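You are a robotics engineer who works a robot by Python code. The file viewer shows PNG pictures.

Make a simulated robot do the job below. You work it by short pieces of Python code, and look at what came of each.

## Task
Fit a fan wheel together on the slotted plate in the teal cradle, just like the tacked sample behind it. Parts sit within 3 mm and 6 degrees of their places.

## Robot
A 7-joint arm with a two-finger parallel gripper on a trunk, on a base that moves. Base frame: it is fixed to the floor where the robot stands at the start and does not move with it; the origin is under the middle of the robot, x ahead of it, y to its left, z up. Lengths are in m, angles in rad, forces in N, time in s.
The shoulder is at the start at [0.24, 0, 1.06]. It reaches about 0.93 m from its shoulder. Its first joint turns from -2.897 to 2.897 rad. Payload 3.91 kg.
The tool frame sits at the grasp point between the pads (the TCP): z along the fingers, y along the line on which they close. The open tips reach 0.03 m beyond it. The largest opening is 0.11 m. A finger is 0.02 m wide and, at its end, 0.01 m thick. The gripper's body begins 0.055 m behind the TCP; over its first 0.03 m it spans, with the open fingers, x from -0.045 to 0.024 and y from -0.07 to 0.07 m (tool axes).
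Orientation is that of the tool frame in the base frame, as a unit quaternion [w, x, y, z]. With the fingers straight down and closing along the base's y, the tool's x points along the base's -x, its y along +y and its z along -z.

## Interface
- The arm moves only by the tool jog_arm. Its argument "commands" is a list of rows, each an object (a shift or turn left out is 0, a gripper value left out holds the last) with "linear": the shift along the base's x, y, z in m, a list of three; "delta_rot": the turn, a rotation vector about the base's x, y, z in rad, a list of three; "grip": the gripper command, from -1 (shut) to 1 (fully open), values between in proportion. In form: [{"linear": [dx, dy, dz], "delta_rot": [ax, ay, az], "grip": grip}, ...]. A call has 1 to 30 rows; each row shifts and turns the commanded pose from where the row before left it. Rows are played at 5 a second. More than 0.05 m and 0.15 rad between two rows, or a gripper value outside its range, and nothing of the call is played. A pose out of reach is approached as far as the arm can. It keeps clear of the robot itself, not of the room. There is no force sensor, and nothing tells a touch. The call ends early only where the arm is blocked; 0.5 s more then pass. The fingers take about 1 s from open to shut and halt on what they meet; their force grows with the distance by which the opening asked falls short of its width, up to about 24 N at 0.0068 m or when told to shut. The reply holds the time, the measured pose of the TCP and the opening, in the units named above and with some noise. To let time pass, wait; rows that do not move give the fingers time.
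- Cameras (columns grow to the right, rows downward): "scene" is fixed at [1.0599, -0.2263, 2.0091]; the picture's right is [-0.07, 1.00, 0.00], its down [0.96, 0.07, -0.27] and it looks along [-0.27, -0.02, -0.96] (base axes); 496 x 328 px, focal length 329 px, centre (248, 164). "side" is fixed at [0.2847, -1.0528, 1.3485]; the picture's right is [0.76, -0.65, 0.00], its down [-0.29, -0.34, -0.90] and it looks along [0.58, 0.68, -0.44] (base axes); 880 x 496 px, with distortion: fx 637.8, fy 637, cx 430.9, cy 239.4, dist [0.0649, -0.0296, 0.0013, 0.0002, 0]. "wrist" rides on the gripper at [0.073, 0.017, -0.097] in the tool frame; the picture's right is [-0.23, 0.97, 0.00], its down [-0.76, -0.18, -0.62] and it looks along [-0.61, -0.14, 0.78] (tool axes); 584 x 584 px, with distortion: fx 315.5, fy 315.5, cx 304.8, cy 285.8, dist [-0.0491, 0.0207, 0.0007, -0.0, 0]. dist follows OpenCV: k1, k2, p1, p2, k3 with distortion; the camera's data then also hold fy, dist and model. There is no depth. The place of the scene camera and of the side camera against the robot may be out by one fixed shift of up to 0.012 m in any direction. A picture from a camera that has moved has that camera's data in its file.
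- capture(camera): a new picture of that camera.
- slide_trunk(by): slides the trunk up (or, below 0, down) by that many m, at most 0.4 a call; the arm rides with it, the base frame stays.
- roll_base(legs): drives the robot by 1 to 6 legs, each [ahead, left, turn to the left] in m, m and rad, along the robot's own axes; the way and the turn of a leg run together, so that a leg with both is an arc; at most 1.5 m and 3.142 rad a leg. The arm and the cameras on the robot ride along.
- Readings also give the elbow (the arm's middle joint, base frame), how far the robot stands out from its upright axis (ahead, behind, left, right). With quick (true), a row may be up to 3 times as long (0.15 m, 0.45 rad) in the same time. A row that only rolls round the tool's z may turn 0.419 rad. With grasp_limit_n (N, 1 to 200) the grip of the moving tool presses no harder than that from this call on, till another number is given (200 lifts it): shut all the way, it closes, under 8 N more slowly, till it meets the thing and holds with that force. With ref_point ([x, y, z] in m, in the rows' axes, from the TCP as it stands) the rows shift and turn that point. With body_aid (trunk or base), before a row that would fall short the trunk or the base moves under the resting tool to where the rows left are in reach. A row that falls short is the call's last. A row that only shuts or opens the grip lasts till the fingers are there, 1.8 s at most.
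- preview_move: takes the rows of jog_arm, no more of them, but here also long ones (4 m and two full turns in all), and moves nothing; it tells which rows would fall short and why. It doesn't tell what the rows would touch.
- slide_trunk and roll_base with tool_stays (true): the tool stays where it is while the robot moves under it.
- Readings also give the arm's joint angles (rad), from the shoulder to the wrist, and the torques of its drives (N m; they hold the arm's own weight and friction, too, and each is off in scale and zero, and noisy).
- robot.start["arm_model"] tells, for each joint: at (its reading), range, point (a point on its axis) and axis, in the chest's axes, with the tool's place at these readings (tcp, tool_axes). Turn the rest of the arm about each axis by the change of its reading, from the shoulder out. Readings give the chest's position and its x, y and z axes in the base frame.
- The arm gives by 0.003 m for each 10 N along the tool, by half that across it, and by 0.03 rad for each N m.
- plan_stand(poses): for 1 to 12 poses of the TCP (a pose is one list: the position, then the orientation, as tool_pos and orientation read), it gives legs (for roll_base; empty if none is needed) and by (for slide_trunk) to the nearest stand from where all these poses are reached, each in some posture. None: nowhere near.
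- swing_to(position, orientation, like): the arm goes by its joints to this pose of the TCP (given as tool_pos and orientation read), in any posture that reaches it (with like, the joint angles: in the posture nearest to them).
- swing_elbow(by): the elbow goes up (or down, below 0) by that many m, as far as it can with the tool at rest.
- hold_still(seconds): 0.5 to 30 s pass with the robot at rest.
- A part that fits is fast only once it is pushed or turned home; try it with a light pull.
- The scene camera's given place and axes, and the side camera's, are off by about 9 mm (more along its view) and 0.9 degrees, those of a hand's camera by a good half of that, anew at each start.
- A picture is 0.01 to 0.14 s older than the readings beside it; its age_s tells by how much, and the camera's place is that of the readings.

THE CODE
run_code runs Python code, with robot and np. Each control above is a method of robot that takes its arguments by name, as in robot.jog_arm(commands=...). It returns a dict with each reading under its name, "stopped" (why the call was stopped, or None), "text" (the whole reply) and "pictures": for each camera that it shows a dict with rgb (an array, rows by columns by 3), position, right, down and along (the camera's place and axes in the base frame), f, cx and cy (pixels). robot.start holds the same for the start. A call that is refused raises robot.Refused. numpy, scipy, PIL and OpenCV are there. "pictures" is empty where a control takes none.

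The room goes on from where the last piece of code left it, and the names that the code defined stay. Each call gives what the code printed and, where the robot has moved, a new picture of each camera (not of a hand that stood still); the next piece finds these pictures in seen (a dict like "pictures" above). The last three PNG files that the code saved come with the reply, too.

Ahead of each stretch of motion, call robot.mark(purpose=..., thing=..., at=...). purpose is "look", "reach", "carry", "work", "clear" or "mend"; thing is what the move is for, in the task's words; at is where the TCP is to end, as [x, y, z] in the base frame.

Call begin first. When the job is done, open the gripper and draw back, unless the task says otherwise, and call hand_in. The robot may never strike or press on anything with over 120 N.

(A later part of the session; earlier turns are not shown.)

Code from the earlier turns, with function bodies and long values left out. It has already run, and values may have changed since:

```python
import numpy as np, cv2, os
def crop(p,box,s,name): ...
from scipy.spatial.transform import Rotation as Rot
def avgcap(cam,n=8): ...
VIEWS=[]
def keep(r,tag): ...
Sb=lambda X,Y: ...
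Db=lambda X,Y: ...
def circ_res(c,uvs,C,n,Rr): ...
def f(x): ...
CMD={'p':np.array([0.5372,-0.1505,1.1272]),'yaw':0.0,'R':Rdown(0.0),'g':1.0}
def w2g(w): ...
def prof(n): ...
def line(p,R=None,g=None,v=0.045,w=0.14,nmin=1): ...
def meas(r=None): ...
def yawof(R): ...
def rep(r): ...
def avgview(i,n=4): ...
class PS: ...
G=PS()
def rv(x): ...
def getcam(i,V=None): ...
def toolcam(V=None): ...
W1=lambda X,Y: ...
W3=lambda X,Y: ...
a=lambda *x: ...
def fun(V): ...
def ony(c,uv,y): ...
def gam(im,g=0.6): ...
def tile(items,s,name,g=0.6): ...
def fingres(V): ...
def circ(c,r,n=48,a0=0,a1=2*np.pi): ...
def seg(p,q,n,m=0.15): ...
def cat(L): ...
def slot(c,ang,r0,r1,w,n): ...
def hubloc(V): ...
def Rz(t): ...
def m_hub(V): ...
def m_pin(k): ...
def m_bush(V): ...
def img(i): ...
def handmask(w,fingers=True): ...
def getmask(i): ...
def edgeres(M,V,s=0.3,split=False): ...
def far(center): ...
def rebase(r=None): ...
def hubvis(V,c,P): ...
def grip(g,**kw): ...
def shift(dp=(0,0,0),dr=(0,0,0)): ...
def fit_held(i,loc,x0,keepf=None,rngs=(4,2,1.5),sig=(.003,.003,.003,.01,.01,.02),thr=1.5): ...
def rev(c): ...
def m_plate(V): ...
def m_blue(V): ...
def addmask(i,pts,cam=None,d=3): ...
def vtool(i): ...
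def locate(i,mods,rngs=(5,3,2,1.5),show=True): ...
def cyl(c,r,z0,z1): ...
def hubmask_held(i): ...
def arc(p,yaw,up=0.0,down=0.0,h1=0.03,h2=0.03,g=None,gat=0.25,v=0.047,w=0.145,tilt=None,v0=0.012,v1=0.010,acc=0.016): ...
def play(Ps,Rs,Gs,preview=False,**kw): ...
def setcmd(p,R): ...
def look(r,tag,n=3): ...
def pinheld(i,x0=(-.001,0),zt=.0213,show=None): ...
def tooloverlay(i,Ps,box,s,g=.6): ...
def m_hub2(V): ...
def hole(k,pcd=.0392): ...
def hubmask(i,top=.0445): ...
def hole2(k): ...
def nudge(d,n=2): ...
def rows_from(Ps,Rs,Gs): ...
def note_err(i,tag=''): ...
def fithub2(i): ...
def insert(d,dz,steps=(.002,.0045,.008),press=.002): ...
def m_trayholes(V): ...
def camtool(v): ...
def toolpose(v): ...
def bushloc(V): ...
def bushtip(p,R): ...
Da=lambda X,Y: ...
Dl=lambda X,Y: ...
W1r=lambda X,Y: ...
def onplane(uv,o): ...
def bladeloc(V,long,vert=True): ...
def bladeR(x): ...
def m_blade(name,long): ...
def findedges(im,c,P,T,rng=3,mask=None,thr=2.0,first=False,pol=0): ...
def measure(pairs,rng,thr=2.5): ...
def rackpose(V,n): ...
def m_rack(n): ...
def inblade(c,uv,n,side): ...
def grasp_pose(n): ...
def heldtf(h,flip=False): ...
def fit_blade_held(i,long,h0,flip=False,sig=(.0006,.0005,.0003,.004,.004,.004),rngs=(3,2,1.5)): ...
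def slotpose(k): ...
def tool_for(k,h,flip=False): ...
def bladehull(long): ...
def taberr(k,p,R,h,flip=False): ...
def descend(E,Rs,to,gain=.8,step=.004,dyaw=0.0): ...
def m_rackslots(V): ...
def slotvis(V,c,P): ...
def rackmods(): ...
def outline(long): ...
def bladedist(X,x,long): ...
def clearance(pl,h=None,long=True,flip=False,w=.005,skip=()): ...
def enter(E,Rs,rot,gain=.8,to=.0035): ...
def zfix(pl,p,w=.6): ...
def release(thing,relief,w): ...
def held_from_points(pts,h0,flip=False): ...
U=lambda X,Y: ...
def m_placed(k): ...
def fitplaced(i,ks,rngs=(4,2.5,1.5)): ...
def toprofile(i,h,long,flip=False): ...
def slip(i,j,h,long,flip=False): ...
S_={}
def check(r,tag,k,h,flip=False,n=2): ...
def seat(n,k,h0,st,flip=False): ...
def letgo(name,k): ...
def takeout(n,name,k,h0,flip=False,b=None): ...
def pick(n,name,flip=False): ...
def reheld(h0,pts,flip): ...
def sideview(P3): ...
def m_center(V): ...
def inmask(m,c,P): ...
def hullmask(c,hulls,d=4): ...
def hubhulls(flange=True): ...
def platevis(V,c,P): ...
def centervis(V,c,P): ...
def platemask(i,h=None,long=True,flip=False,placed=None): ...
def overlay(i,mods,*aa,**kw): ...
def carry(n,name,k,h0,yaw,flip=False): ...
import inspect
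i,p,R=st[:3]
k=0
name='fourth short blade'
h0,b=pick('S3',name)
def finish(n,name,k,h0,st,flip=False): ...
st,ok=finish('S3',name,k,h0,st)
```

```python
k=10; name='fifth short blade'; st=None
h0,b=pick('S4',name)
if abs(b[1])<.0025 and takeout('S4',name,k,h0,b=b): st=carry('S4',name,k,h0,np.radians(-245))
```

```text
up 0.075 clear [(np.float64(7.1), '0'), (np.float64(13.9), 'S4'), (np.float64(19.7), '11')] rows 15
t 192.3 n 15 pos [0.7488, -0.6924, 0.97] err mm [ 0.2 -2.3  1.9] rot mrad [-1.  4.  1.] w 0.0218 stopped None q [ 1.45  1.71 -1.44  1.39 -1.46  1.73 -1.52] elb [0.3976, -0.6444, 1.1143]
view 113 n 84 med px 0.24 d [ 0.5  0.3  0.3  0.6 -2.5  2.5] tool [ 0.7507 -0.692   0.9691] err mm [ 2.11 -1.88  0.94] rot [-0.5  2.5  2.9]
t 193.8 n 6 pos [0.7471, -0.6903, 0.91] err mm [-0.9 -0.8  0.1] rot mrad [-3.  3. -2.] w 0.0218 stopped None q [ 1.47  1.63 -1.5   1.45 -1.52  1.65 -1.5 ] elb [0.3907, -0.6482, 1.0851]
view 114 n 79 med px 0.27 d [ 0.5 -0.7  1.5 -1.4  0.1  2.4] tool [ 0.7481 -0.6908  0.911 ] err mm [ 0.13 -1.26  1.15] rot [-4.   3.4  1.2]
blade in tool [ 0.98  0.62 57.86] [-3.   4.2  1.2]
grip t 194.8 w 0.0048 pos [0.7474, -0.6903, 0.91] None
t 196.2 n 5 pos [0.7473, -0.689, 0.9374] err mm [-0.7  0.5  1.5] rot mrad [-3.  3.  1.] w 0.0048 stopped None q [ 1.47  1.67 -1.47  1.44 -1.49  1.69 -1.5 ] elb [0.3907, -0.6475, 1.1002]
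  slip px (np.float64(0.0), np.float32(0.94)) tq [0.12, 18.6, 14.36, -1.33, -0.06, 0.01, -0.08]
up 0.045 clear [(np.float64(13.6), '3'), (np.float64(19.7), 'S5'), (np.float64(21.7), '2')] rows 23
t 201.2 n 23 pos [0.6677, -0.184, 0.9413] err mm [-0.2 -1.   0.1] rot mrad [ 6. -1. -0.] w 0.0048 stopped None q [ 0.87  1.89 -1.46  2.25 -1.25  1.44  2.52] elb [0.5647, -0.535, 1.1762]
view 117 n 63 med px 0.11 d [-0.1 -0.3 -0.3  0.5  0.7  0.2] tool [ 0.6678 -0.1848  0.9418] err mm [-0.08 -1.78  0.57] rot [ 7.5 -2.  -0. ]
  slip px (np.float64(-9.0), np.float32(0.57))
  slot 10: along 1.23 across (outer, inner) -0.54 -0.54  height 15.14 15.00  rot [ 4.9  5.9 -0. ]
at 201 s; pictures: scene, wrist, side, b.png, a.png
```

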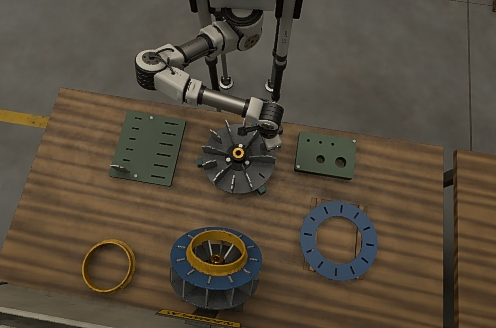

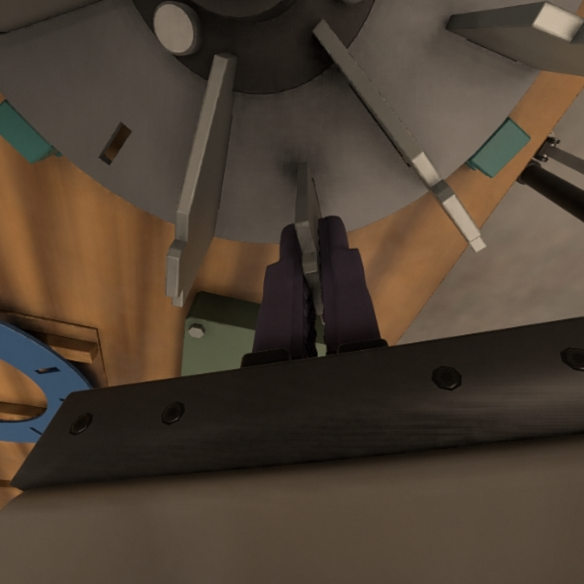

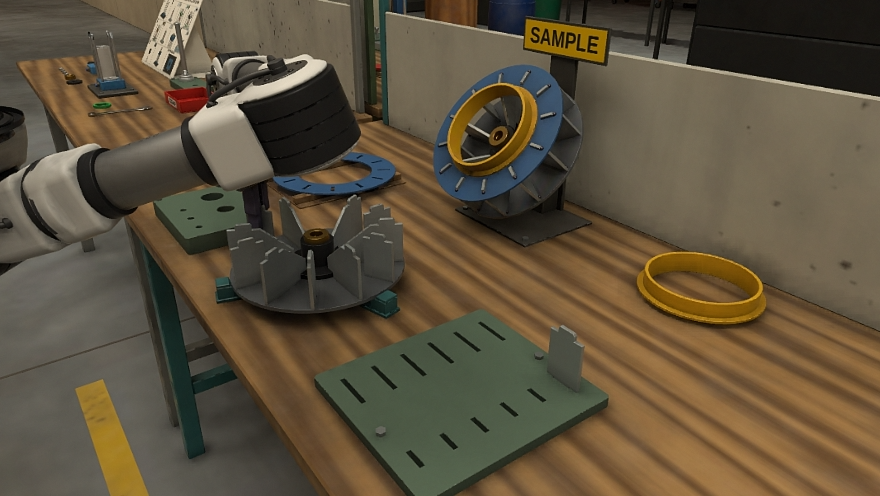

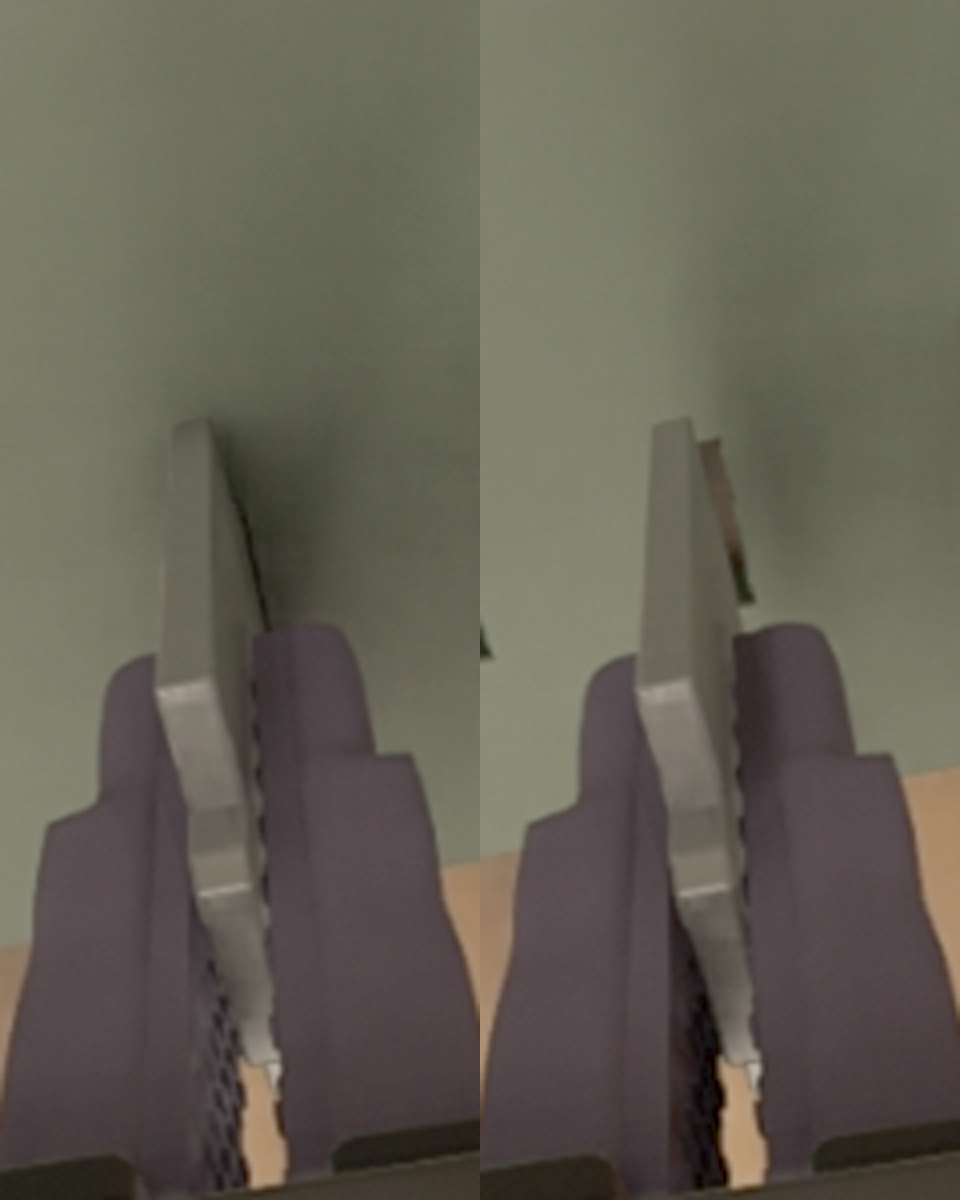

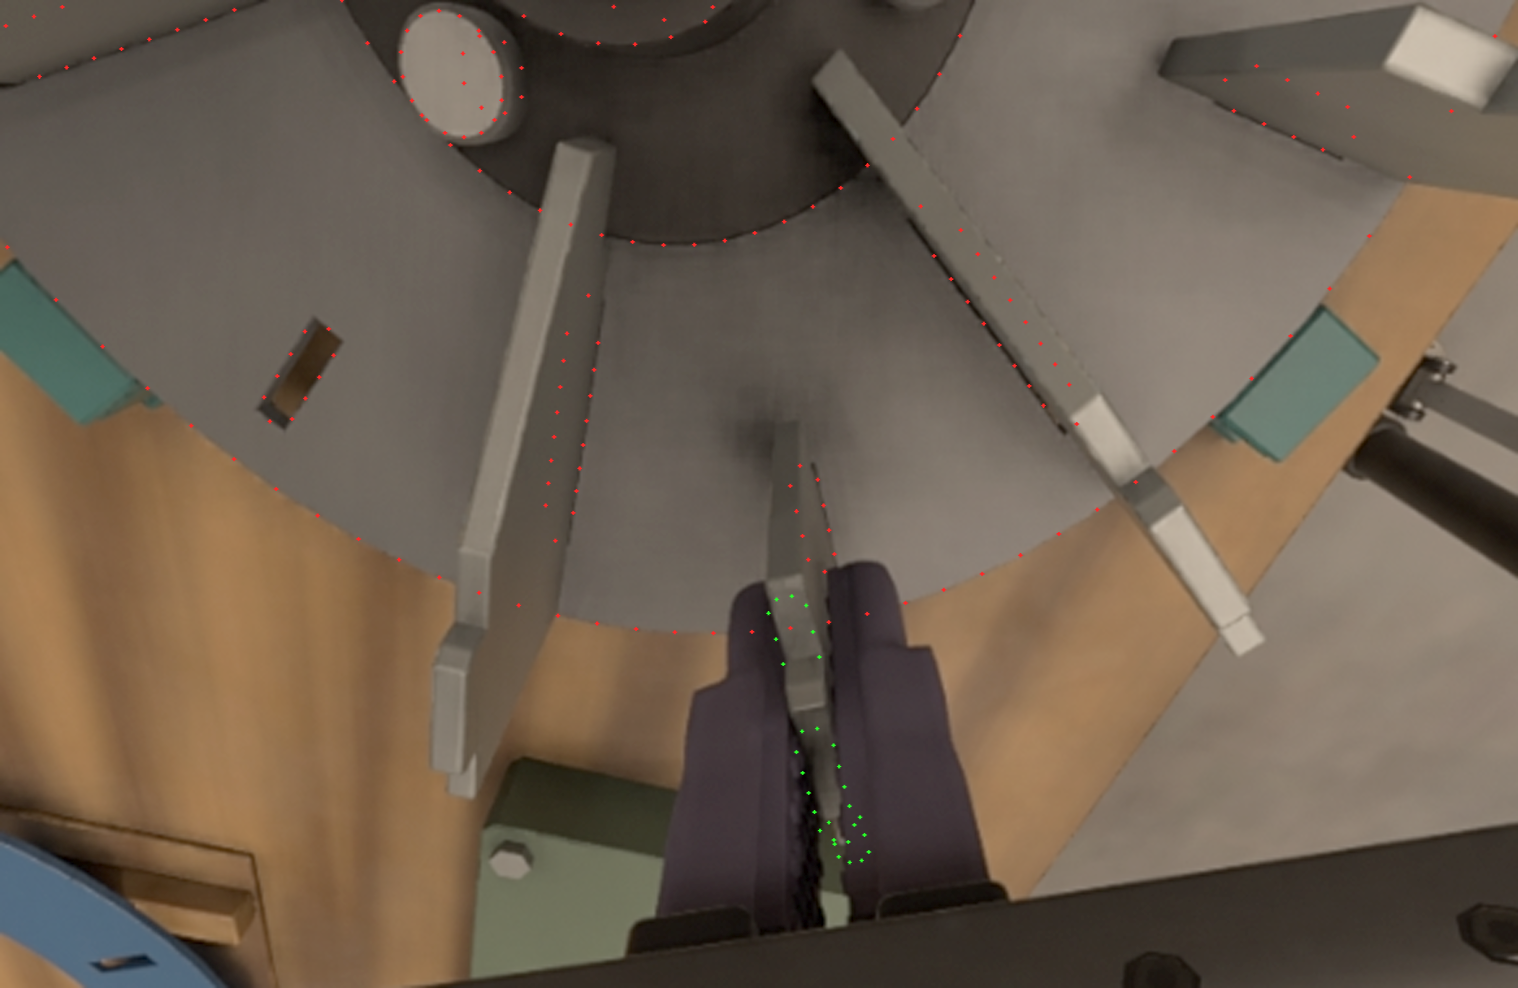

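```python
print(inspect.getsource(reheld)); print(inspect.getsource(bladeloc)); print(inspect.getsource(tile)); print(G.v.keys())
i=st[0]
tile([(VIEWS[S_['io']],(280,150,340,345)),(VIEWS[i],(280,150,340,345))],7,'b.png')
def prof_along(iv,P0,P1,n=200):
    im=VIEWS[iv]['rgb'].astype(float).mean(2) if isinstance(VIEWS[iv],dict) else None
    return im
print(type(VIEWS[i]), VIEWS[i].keys() if isinstance(VIEWS[i],dict) else '')
```

```text
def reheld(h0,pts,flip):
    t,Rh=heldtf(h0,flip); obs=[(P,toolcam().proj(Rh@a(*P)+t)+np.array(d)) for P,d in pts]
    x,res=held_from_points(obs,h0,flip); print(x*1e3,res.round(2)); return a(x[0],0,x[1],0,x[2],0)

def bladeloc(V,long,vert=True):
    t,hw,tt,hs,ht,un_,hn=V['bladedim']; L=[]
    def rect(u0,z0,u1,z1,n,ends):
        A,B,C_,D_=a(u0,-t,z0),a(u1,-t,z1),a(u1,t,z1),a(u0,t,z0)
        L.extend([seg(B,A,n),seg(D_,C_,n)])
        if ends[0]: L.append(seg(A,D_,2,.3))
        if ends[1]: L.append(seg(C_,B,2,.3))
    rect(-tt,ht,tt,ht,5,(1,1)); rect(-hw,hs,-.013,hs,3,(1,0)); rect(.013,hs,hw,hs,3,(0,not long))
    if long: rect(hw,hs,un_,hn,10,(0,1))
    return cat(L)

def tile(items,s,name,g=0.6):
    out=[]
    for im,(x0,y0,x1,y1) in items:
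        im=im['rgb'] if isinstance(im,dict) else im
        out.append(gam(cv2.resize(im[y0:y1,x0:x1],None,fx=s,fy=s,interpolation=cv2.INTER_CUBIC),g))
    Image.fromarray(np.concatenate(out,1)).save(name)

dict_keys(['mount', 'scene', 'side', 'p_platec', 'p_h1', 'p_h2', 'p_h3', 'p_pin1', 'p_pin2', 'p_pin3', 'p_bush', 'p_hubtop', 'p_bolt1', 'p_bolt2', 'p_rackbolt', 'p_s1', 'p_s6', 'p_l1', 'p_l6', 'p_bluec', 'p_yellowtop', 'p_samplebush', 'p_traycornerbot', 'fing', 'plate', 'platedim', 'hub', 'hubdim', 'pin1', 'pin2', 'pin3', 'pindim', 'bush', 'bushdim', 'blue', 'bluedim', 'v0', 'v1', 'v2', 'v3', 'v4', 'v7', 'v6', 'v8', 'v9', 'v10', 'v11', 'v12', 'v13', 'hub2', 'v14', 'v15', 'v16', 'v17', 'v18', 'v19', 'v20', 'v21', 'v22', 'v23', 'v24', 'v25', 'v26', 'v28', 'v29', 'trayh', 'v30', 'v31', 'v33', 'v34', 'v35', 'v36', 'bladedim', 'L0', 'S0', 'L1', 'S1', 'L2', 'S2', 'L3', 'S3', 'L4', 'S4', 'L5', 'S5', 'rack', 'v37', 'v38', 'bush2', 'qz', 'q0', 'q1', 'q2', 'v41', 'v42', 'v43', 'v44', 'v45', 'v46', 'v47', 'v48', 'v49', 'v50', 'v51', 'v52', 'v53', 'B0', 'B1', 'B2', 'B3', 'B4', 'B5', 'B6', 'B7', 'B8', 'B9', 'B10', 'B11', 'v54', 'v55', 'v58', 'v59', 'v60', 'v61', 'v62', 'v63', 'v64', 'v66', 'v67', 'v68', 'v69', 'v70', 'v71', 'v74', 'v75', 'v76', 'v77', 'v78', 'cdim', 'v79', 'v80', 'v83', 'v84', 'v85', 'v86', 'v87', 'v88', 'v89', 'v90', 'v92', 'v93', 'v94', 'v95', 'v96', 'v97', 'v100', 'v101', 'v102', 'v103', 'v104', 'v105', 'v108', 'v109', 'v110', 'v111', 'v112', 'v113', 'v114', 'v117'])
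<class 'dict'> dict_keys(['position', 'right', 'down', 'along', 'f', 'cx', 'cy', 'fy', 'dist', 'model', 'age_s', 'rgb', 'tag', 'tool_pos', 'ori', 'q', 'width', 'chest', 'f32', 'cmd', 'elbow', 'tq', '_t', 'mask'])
at 201 s; pictures: b.png
```

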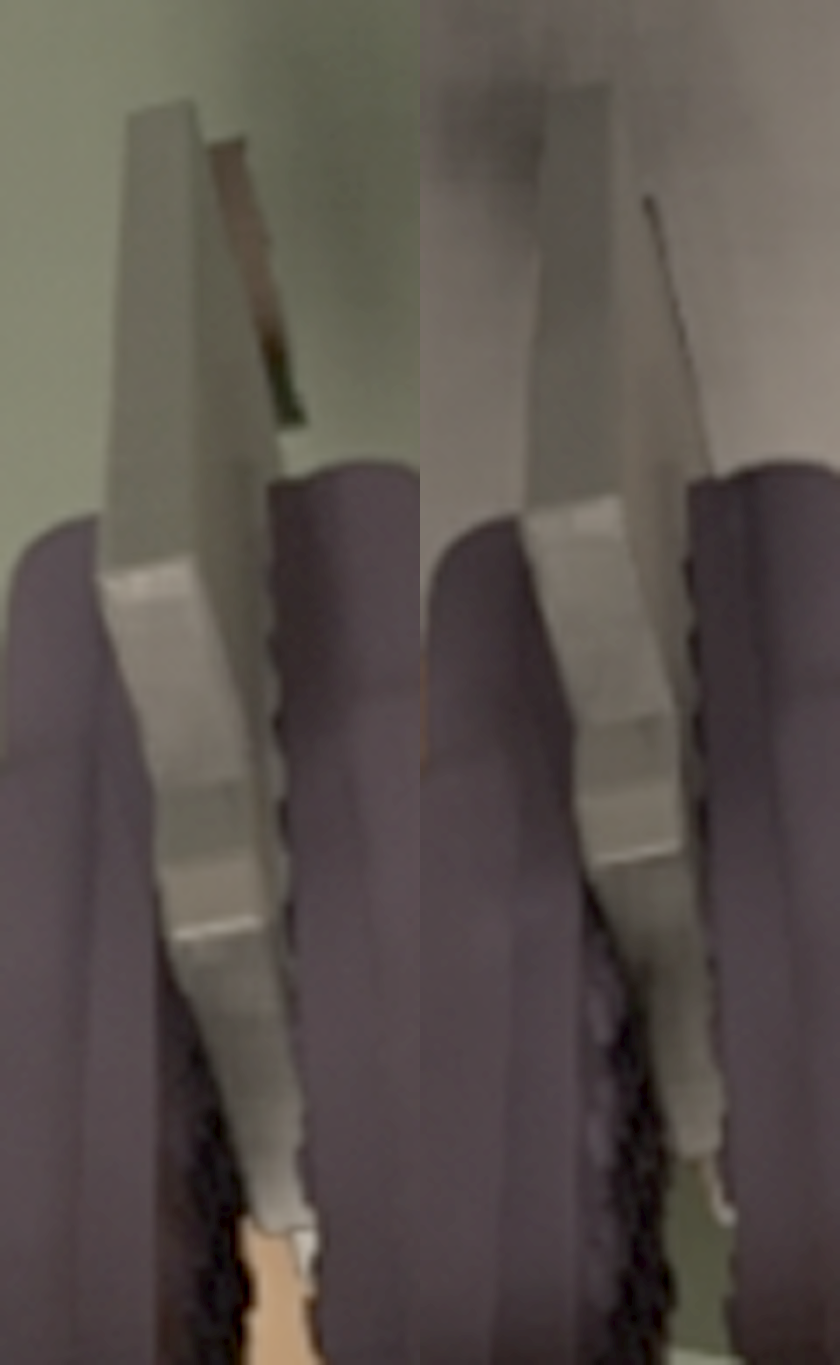

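```python
t_,hw,tt,hs,ht,_,_=G.v['bladedim']; print(G.v['bladedim'])
pts=[((hw,0,0),(0,-2.9)),((hw,0,hs),(.6,-9.3)),((tt,0,ht),(0,-10.0)),((-tt,0,ht),(-1.1,-10.1)),((.012,0,hs),(0,-9.4))]
h1=reheld(h0,pts,False); print(h0*1e3,h1*1e3)
i,p,R=st[:3]; taberr(k,p,R,h1); tp,tR=tool_for(k,h1); print(tp,Rot.from_matrix(tR@CMD['R'].T).as_rotvec(), tp-p)
crop(seen['side'],(200,160,440,330),5,'a.png')
```

```text
[0.0024 0.024  0.0102 0.0643 0.0733 0.0697 0.028 ]
[ 0.7114 62.9654 -5.0716] [ 0.21  0.01 -0.67  0.63 -0.49 -0.49  0.3  -0.32 -0.36  0.35]
[ 0.9799  0.     57.8649  0.      4.242   0.    ] [ 0.7114  0.     62.9654  0.     -5.0716  0.    ]
  slot 10: along 0.91 across (outer, inner) -0.51 -0.51  height 10.16 9.79  rot [ 4.9 15.2 -0. ]
[ 0.6678 -0.1827  0.9318] [-0.0085 -0.0039  0.    ] [-0.     0.002 -0.01 ]
at 201 s; pictures: a.png
```

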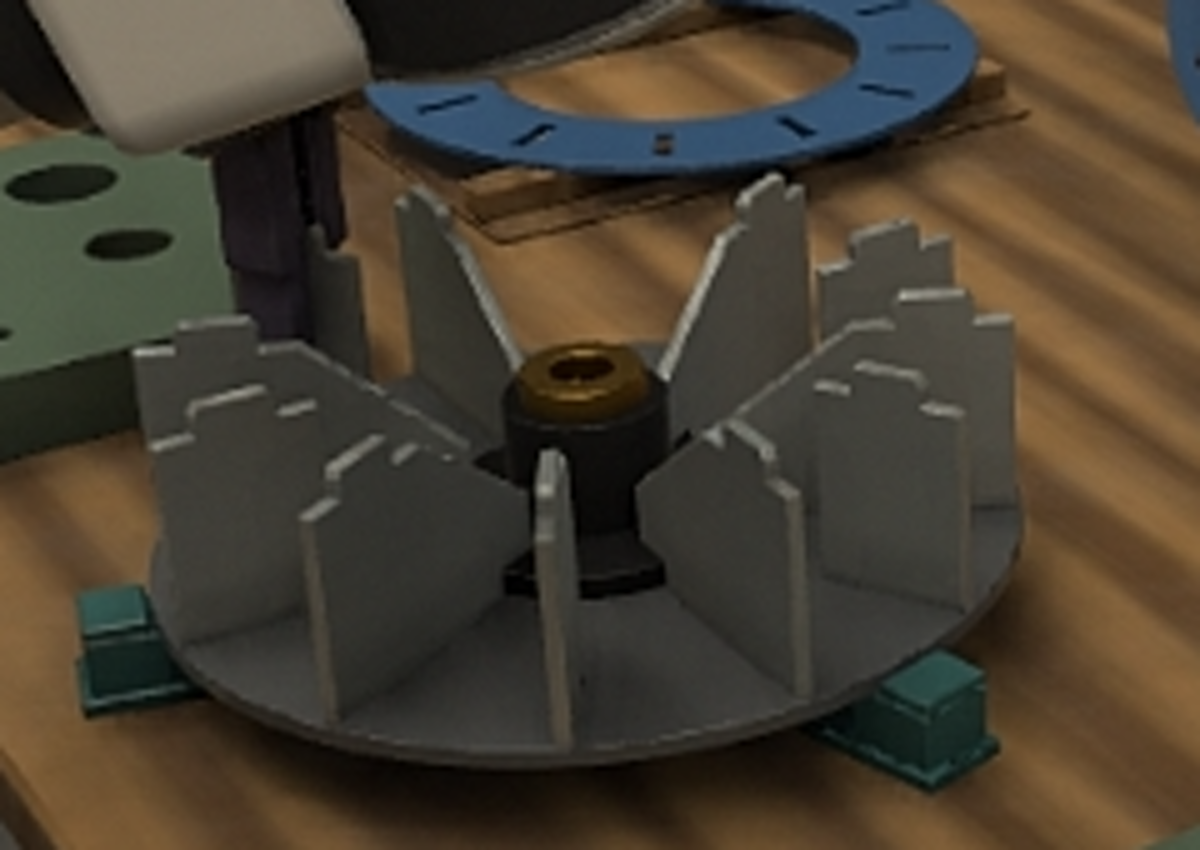

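```python
h0=h1; S_['ig']=i
E,rot,Rs=taberr(k,p,R,h0)
dw=Rot.from_matrix(tR@CMD['R'].T).as_rotvec(); arm=R@heldtf(h0,False)[0]; comp=-np.cross(dw,arm); comp[2]=0
pl=zfix(enter(E,Rs,rot),p); pl=([P+comp for P in pl[0]],[tR]*len(pl[0]),pl[2])
r=play(*pl); st=check(r,'S4enter',k,h0); i,p,R,E,rot,Rs=st; note_err(i,'enter'); ok=False
if E[2]>.0052 and ((p-CMD['p'])[2]>.0018 or abs(E[1])>.0006): print('NOT IN YET')
else:
    r=play(*zfix(descend(E,Rs,-.0028,gain=.5),p)); st=check(r,'S4in',k,h0); ok=st[3][2]<.0006
if ok: letgo(name,k)
```

```text
slot 10: along 0.91 across (outer, inner) -0.51 -0.51  height 10.16 9.79  rot [ 4.9 15.2 -0. ]
t 202.2 n 3 pos [0.6671, -0.1827, 0.9362] err mm [-0.6 -0.9  1.1] rot mrad [ 4.  0. -0.] w 0.0048 stopped None q [ 0.86  1.9  -1.48  2.25 -1.26  1.44  2.52] elb [0.5682, -0.5254, 1.1803]
view 118 n 58 med px 0.14 d [ 0.2  0.1  0.8 -0.   1.  -0. ] tool [ 0.6679 -0.1832  0.9371] err mm [ 0.23 -1.45  2.03] rot [4.1 1.4 0.6]
  slip px (np.float64(0.0), np.float32(0.91)) tq [0.88, 11.29, 11.79, -2.31, -0.22, 0.06, -0.1]
  slot 10: along 0.26 across (outer, inner) -0.04 -0.02  height 5.35 5.25  rot [0.5 4.3 0.6]
NOT IN YET
at 202 s; pictures: scene, wrist, side
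```

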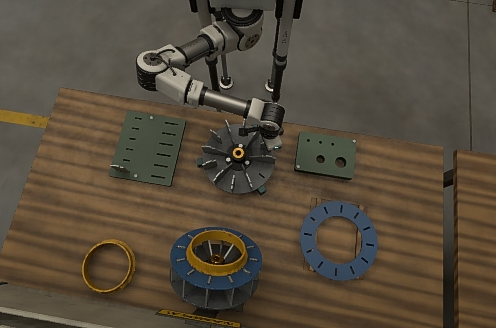

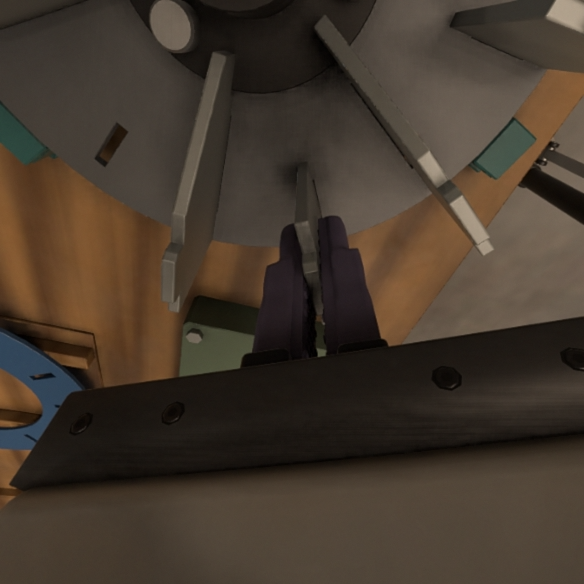

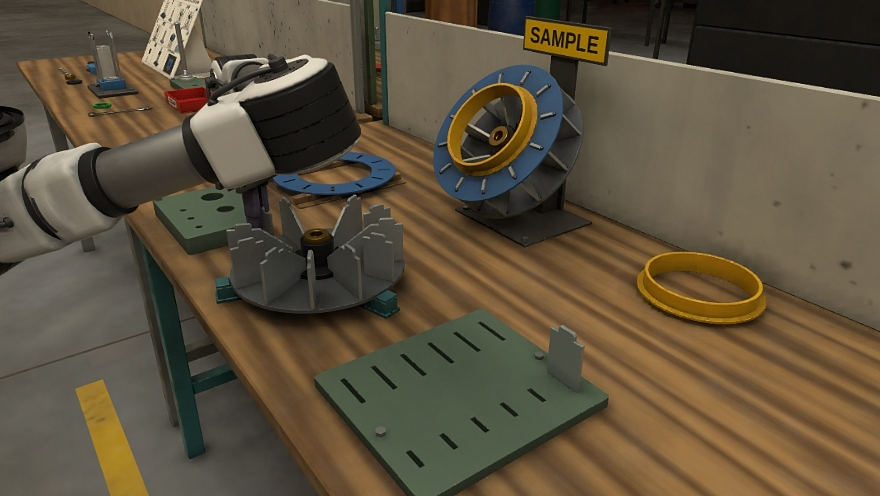

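```python
r=play(*zfix(descend(E,Rs,-.0028,gain=.5),p)); st=check(r,'S4in',k,h0); ok=st[3][2]<.001
if ok: letgo(name,k)
```

```text
t 202.9 n 3 pos [0.6681, -0.1824, 0.9317] err mm [ 0.4 -0.7  3.5] rot mrad [ 1. -0.  2.] w 0.0048 stopped None q [ 0.85  1.89 -1.49  2.25 -1.27  1.43  2.53] elb [0.5686, -0.5281, 1.1762]
view 119 n 56 med px 0.1 d [ 0.2 -0.4 -1.1  0.6  0.5 -0.8] tool [ 0.6683 -0.1829  0.931 ] err mm [ 0.59 -1.19  2.85] rot [ 1.3 -0.2  0.1]
  slip px (np.float64(0.0), np.float32(0.92)) tq [0.22, 11.32, 8.62, -1.71, -0.25, -0.06, 0.01]
  slot 10: along 0.25 across (outer, inner) 0.43 0.43  height -0.74 -0.77  rot [0.7 1.1 0.1]
grip t 203.9 w 0.0217 pos [0.6673, -0.1826, 0.9277] None
view 120 n 53 med px 0.12 d [-0.3  0.4  0.2  0.2 -0.1  0.6] tool [ 0.6681 -0.1832  0.9282] err mm [ 0.43 -1.52 -0.03] rot [-0.7 -1.6  0.3]
blade 10 [-0.4  0.4 -0.2  5.1  5.2 -7.3] 18
at 204 s; pictures: scene, wrist, side, c.png
```

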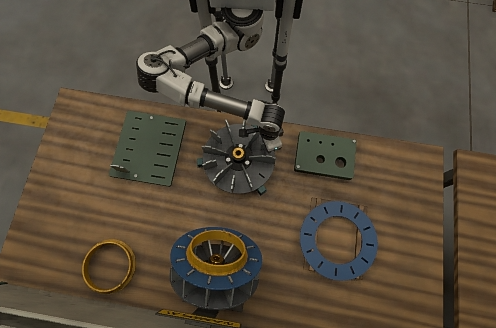

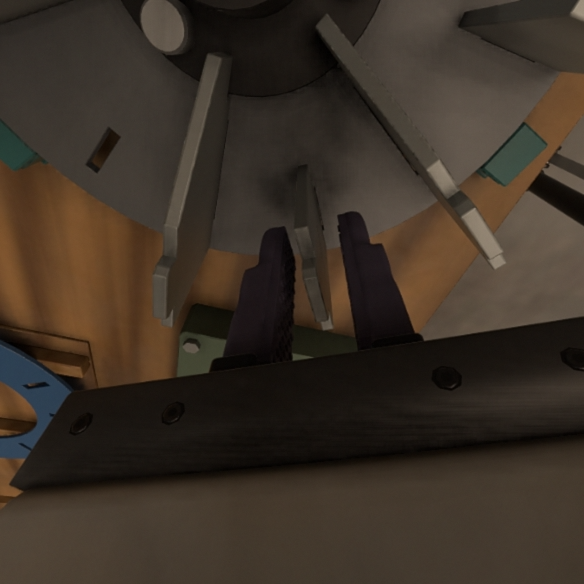

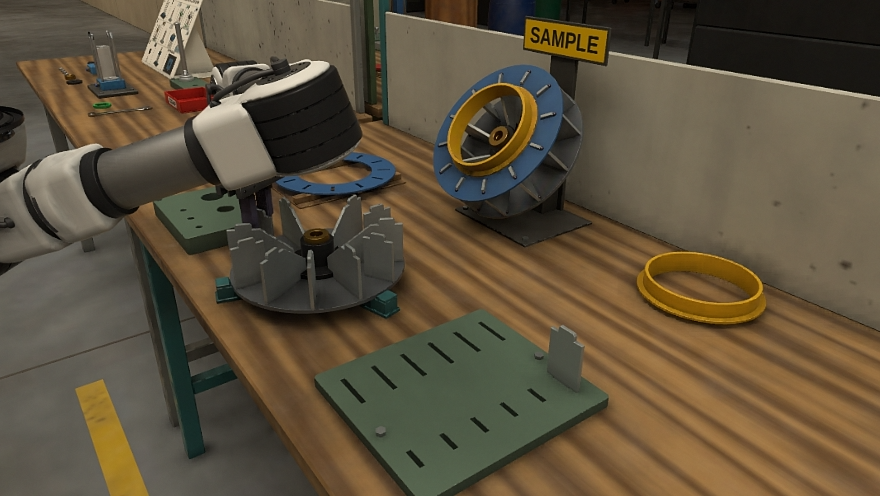

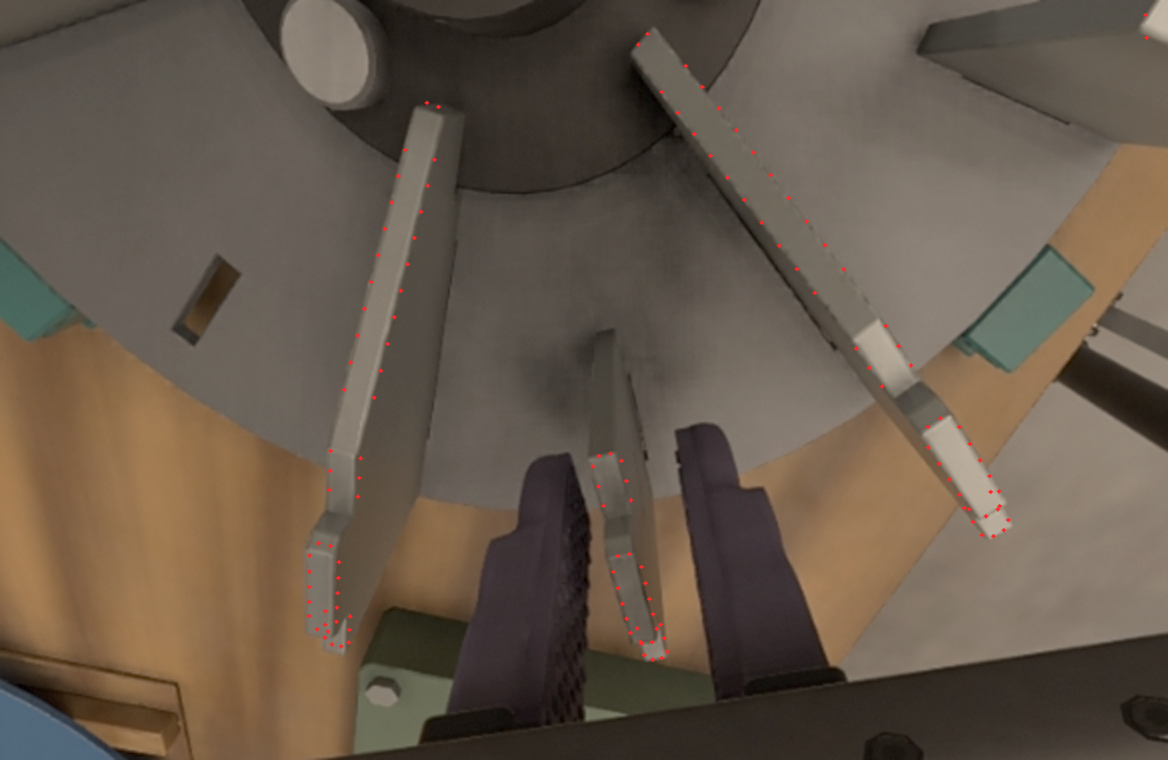

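```python
k=8; name='sixth short blade'; st=None
res=pick('S5',name,True)
h0,b=res
if abs(b[1])<.0025 and takeout('S5',name,k,h0,True,b=b): st=carry('S5',name,k,h0,np.radians(-125),True)
```

```text
up 0.06 clear [(np.float64(8.1), '10'), (np.float64(13.9), 'S5'), (np.float64(20.7), '9')] rows 15
t 207.5 n 15 pos [0.7912, -0.6946, 0.9671] err mm [ 0.8 -0.7 -1. ] rot mrad [ 1. -1. -2.] w 0.0217 stopped None q [ 1.33  1.75 -1.5   1.23 -1.42  1.69  1.58] elb [0.4365, -0.6287, 1.1242]
view 121 n 105 med px 0.24 d [-0.3  0.1  0.4  1.8 -1.2  2.6] tool [ 0.7914 -0.6958  0.9675] err mm [ 0.92 -1.87 -0.61] rot [ 3.  -2.9  0.7]
t 209.0 n 6 pos [0.7906, -0.6946, 0.9105] err mm [ 0.4 -1.3  0.2] rot mrad [ 1. -1. -2.] w 0.0217 stopped None q [ 1.34  1.68 -1.56  1.27 -1.47  1.61  1.59] elb [0.4343, -0.6379, 1.0956]
view 122 n 48 med px 0.38 d [ 0.2 -0.9  1.6  1.   0.1  0.7] tool [ 0.7908 -0.6965  0.9116] err mm [ 0.67 -3.15  1.22] rot [ 2.7 -1.1 -0.6]
blade in tool [-2.38  0.67 58.41] [-0.8  2.8 -0.6]
grip t 209.8 w 0.0049 pos [0.7904, -0.6945, 0.9106] None
t 211.4 n 5 pos [0.791, -0.6948, 0.9356] err mm [ 0.8 -1.5 -0.7] rot mrad [ 1. -1. -2.] w 0.0049 stopped None q [ 1.34  1.71 -1.54  1.26 -1.45  1.64  1.59] elb [0.4321, -0.6333, 1.1089]
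  slip px (np.float64(-31.25), np.float32(0.42)) tq [0.51, 20.19, 13.52, -0.8, -0.02, -0.04, -0.09]
at 211 s; pictures: scene, wrist, side, a.png, b.png
```

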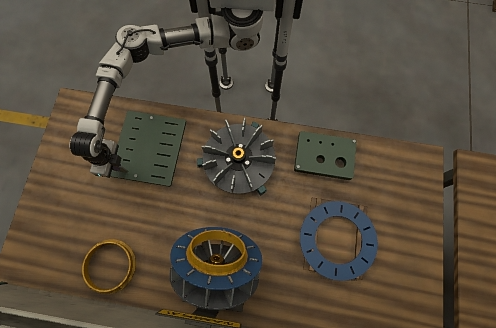

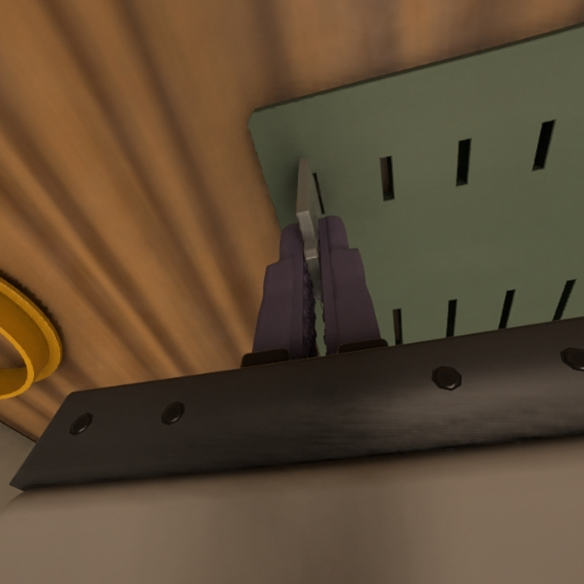

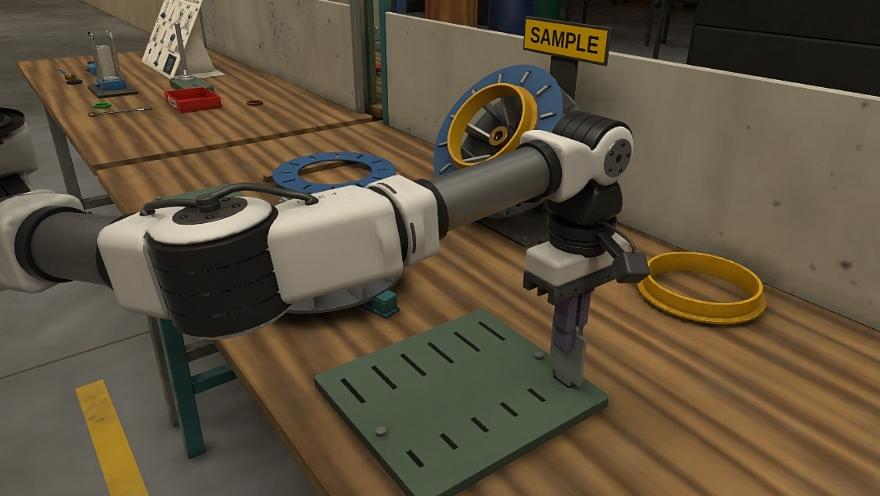

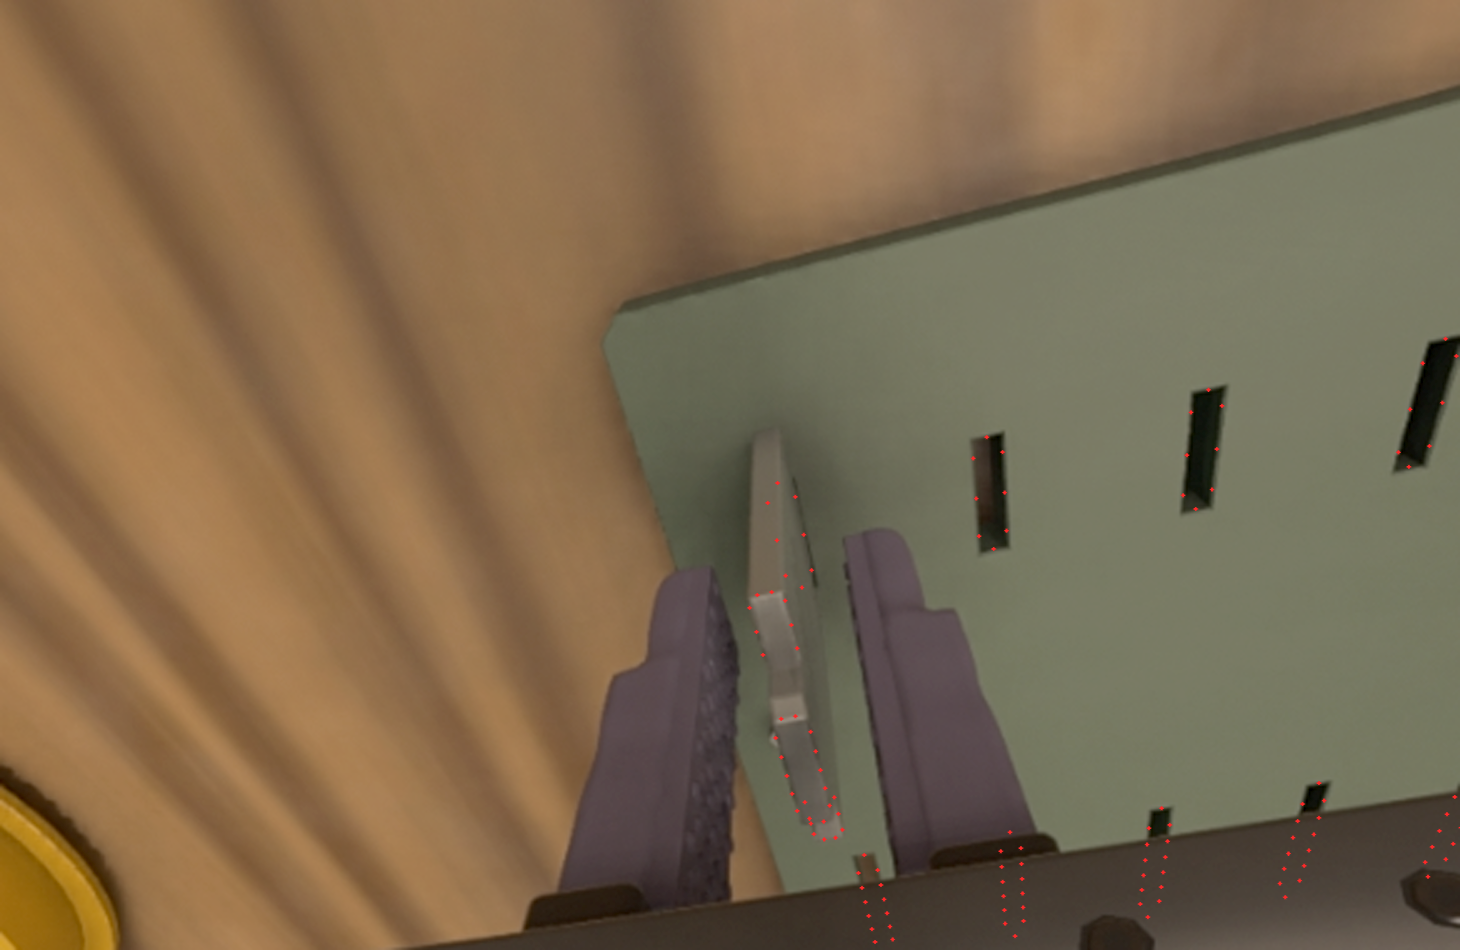

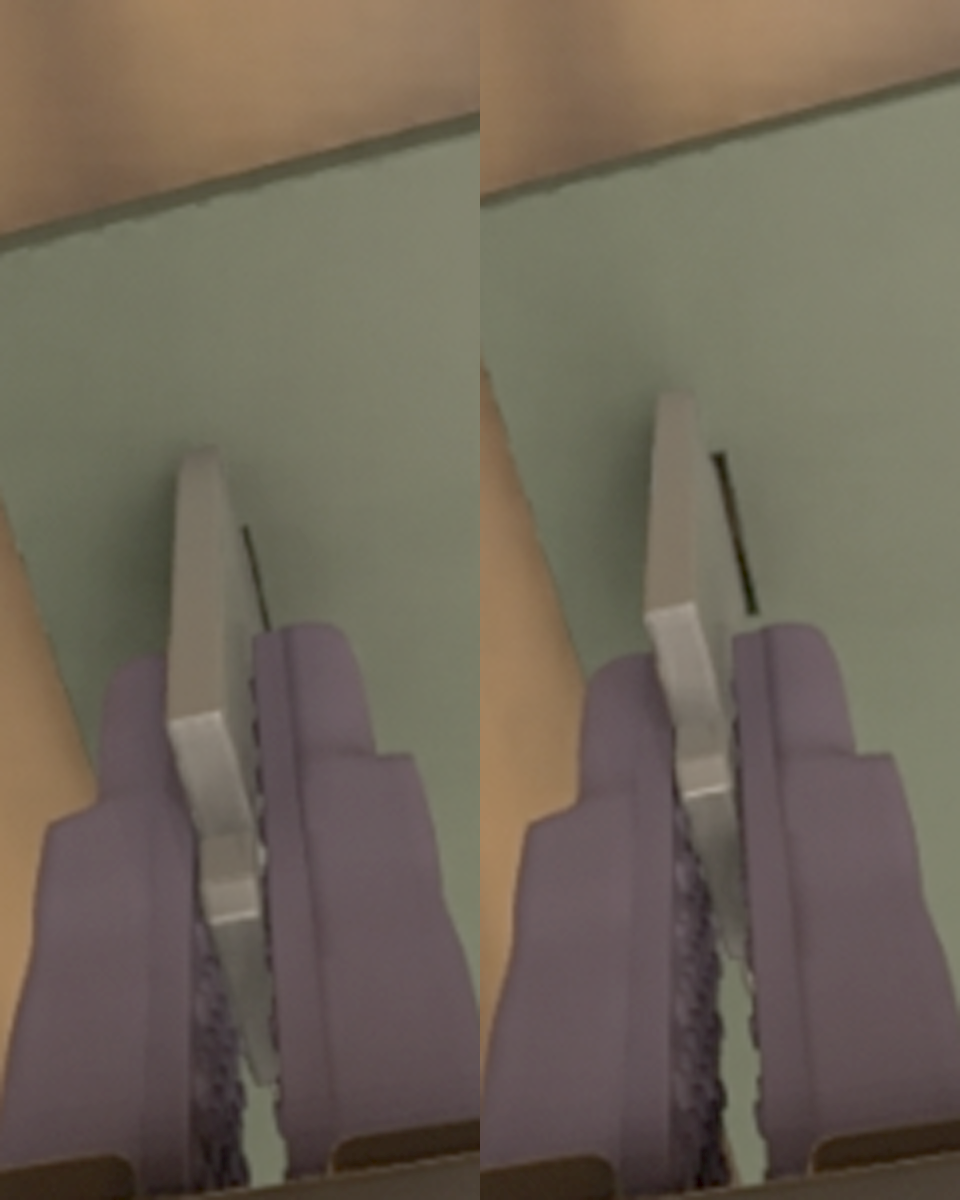

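```python
j=S_['io']; ig=S_['ig']
tile([(VIEWS[ig],(280,150,340,345)),(VIEWS[j],(280,150,340,345))],7,'b.png')
crop(avgcap('side',4),(520,270,620,410),9,'a.png')
print(VIEWS[ig]['tq'],VIEWS[j]['tq'],VIEWS[ig]['width'],VIEWS[j]['width'])
```

```text
Traceback (most recent call last):
  File "code96", line 3, in <module>
    crop(avgcap('side',4),(520,270,620,410),9,'a.png')
    ~~~~^^^^^^^^^^^^^^^^^^^^^^^^^^^^^^^^^^^^^^^^^^^^^^
  File "code1", line 14, in crop
    c=cv2.resize(im[y0:y1,x0:x1],None,fx=s,fy=s,interpolation=cv2.INTER_CUBIC)
                 ~~^^^^^^^^^^^^^
TypeError: tuple indices must be integers or slices, not tuple
at 211 s; pictures: b.png
```

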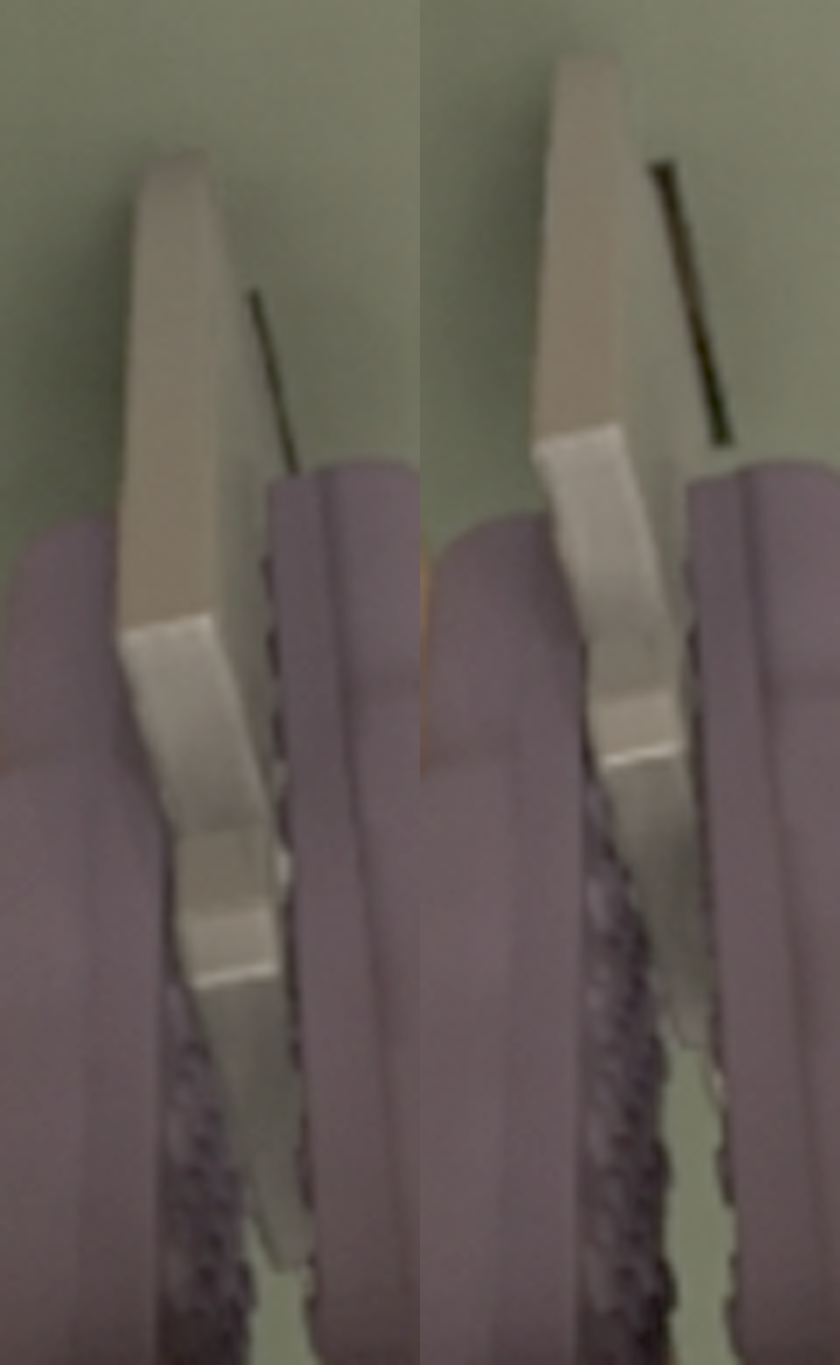

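```python
pts=[((-hw,0,0),(-1,-13.9)),((-hw,0,hs),(-1.4,-26.7)),((-tt,0,ht),(-1.9,-31.4)),((tt,0,ht),(-2.1,-31.7)),((-.012,0,hs),(-2,-26.9))]
h1=reheld(h0,pts,True); print(h0*1e3,h1*1e3)
ac=avgcap('side',4); print([type(x) for x in ac])
im=[x for x in ac if isinstance(x,(dict,np.ndarray))][0]
im=im['rgb'] if isinstance(im,dict) else im
crop(np.clip(im,0,255).astype(np.uint8),(520,270,620,410),9,'a.png')
print(VIEWS[ig]['tq'],VIEWS[j]['tq'],VIEWS[ig]['width'],VIEWS[j]['width'])
p,R=locate(j,rackmods(),(4,2.5,1.5)); x=rackpose(G.v,'S5'); Rs=bladeR(x); t,Rh=heldtf(h1,True)
print('blade vs rack slot',Rs.T@(p+R@t-x[:3])*1e3,Rot.from_matrix(Rs.T@R@Rh).as_rotvec()*1e3)
```

```text
[-0.2287 73.9256  4.3095] [ 0.15  0.01  0.28  0.21 -0.11  0.39 -0.7   0.12  0.23 -0.74]
[-2.377   0.     58.415   0.      2.7718  0.    ] [-0.2287  0.     73.9256  0.      4.3095  0.    ]
[<class 'dict'>, <class 'dict'>]
[-0.77, 19.66, 13.16, -1.11, -0.03, -0.15, -0.11] [0.51, 20.19, 13.52, -0.8, -0.02, -0.04, -0.09] 0.0049 0.0049
view 124 n 55 med px 0.25 d [-0.3  0.3 -0.1  0.7 -0.2  3.1] tool [ 0.7914 -0.6951  0.9353] err mm [ 1.25 -1.76 -1.  ] rot [ 1.5 -1.7  1.7]
blade vs rack slot [-0.7538 -1.1886  8.2623] [-1.5591  2.7007  1.6686]
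at 211 s; pictures: a.png
```

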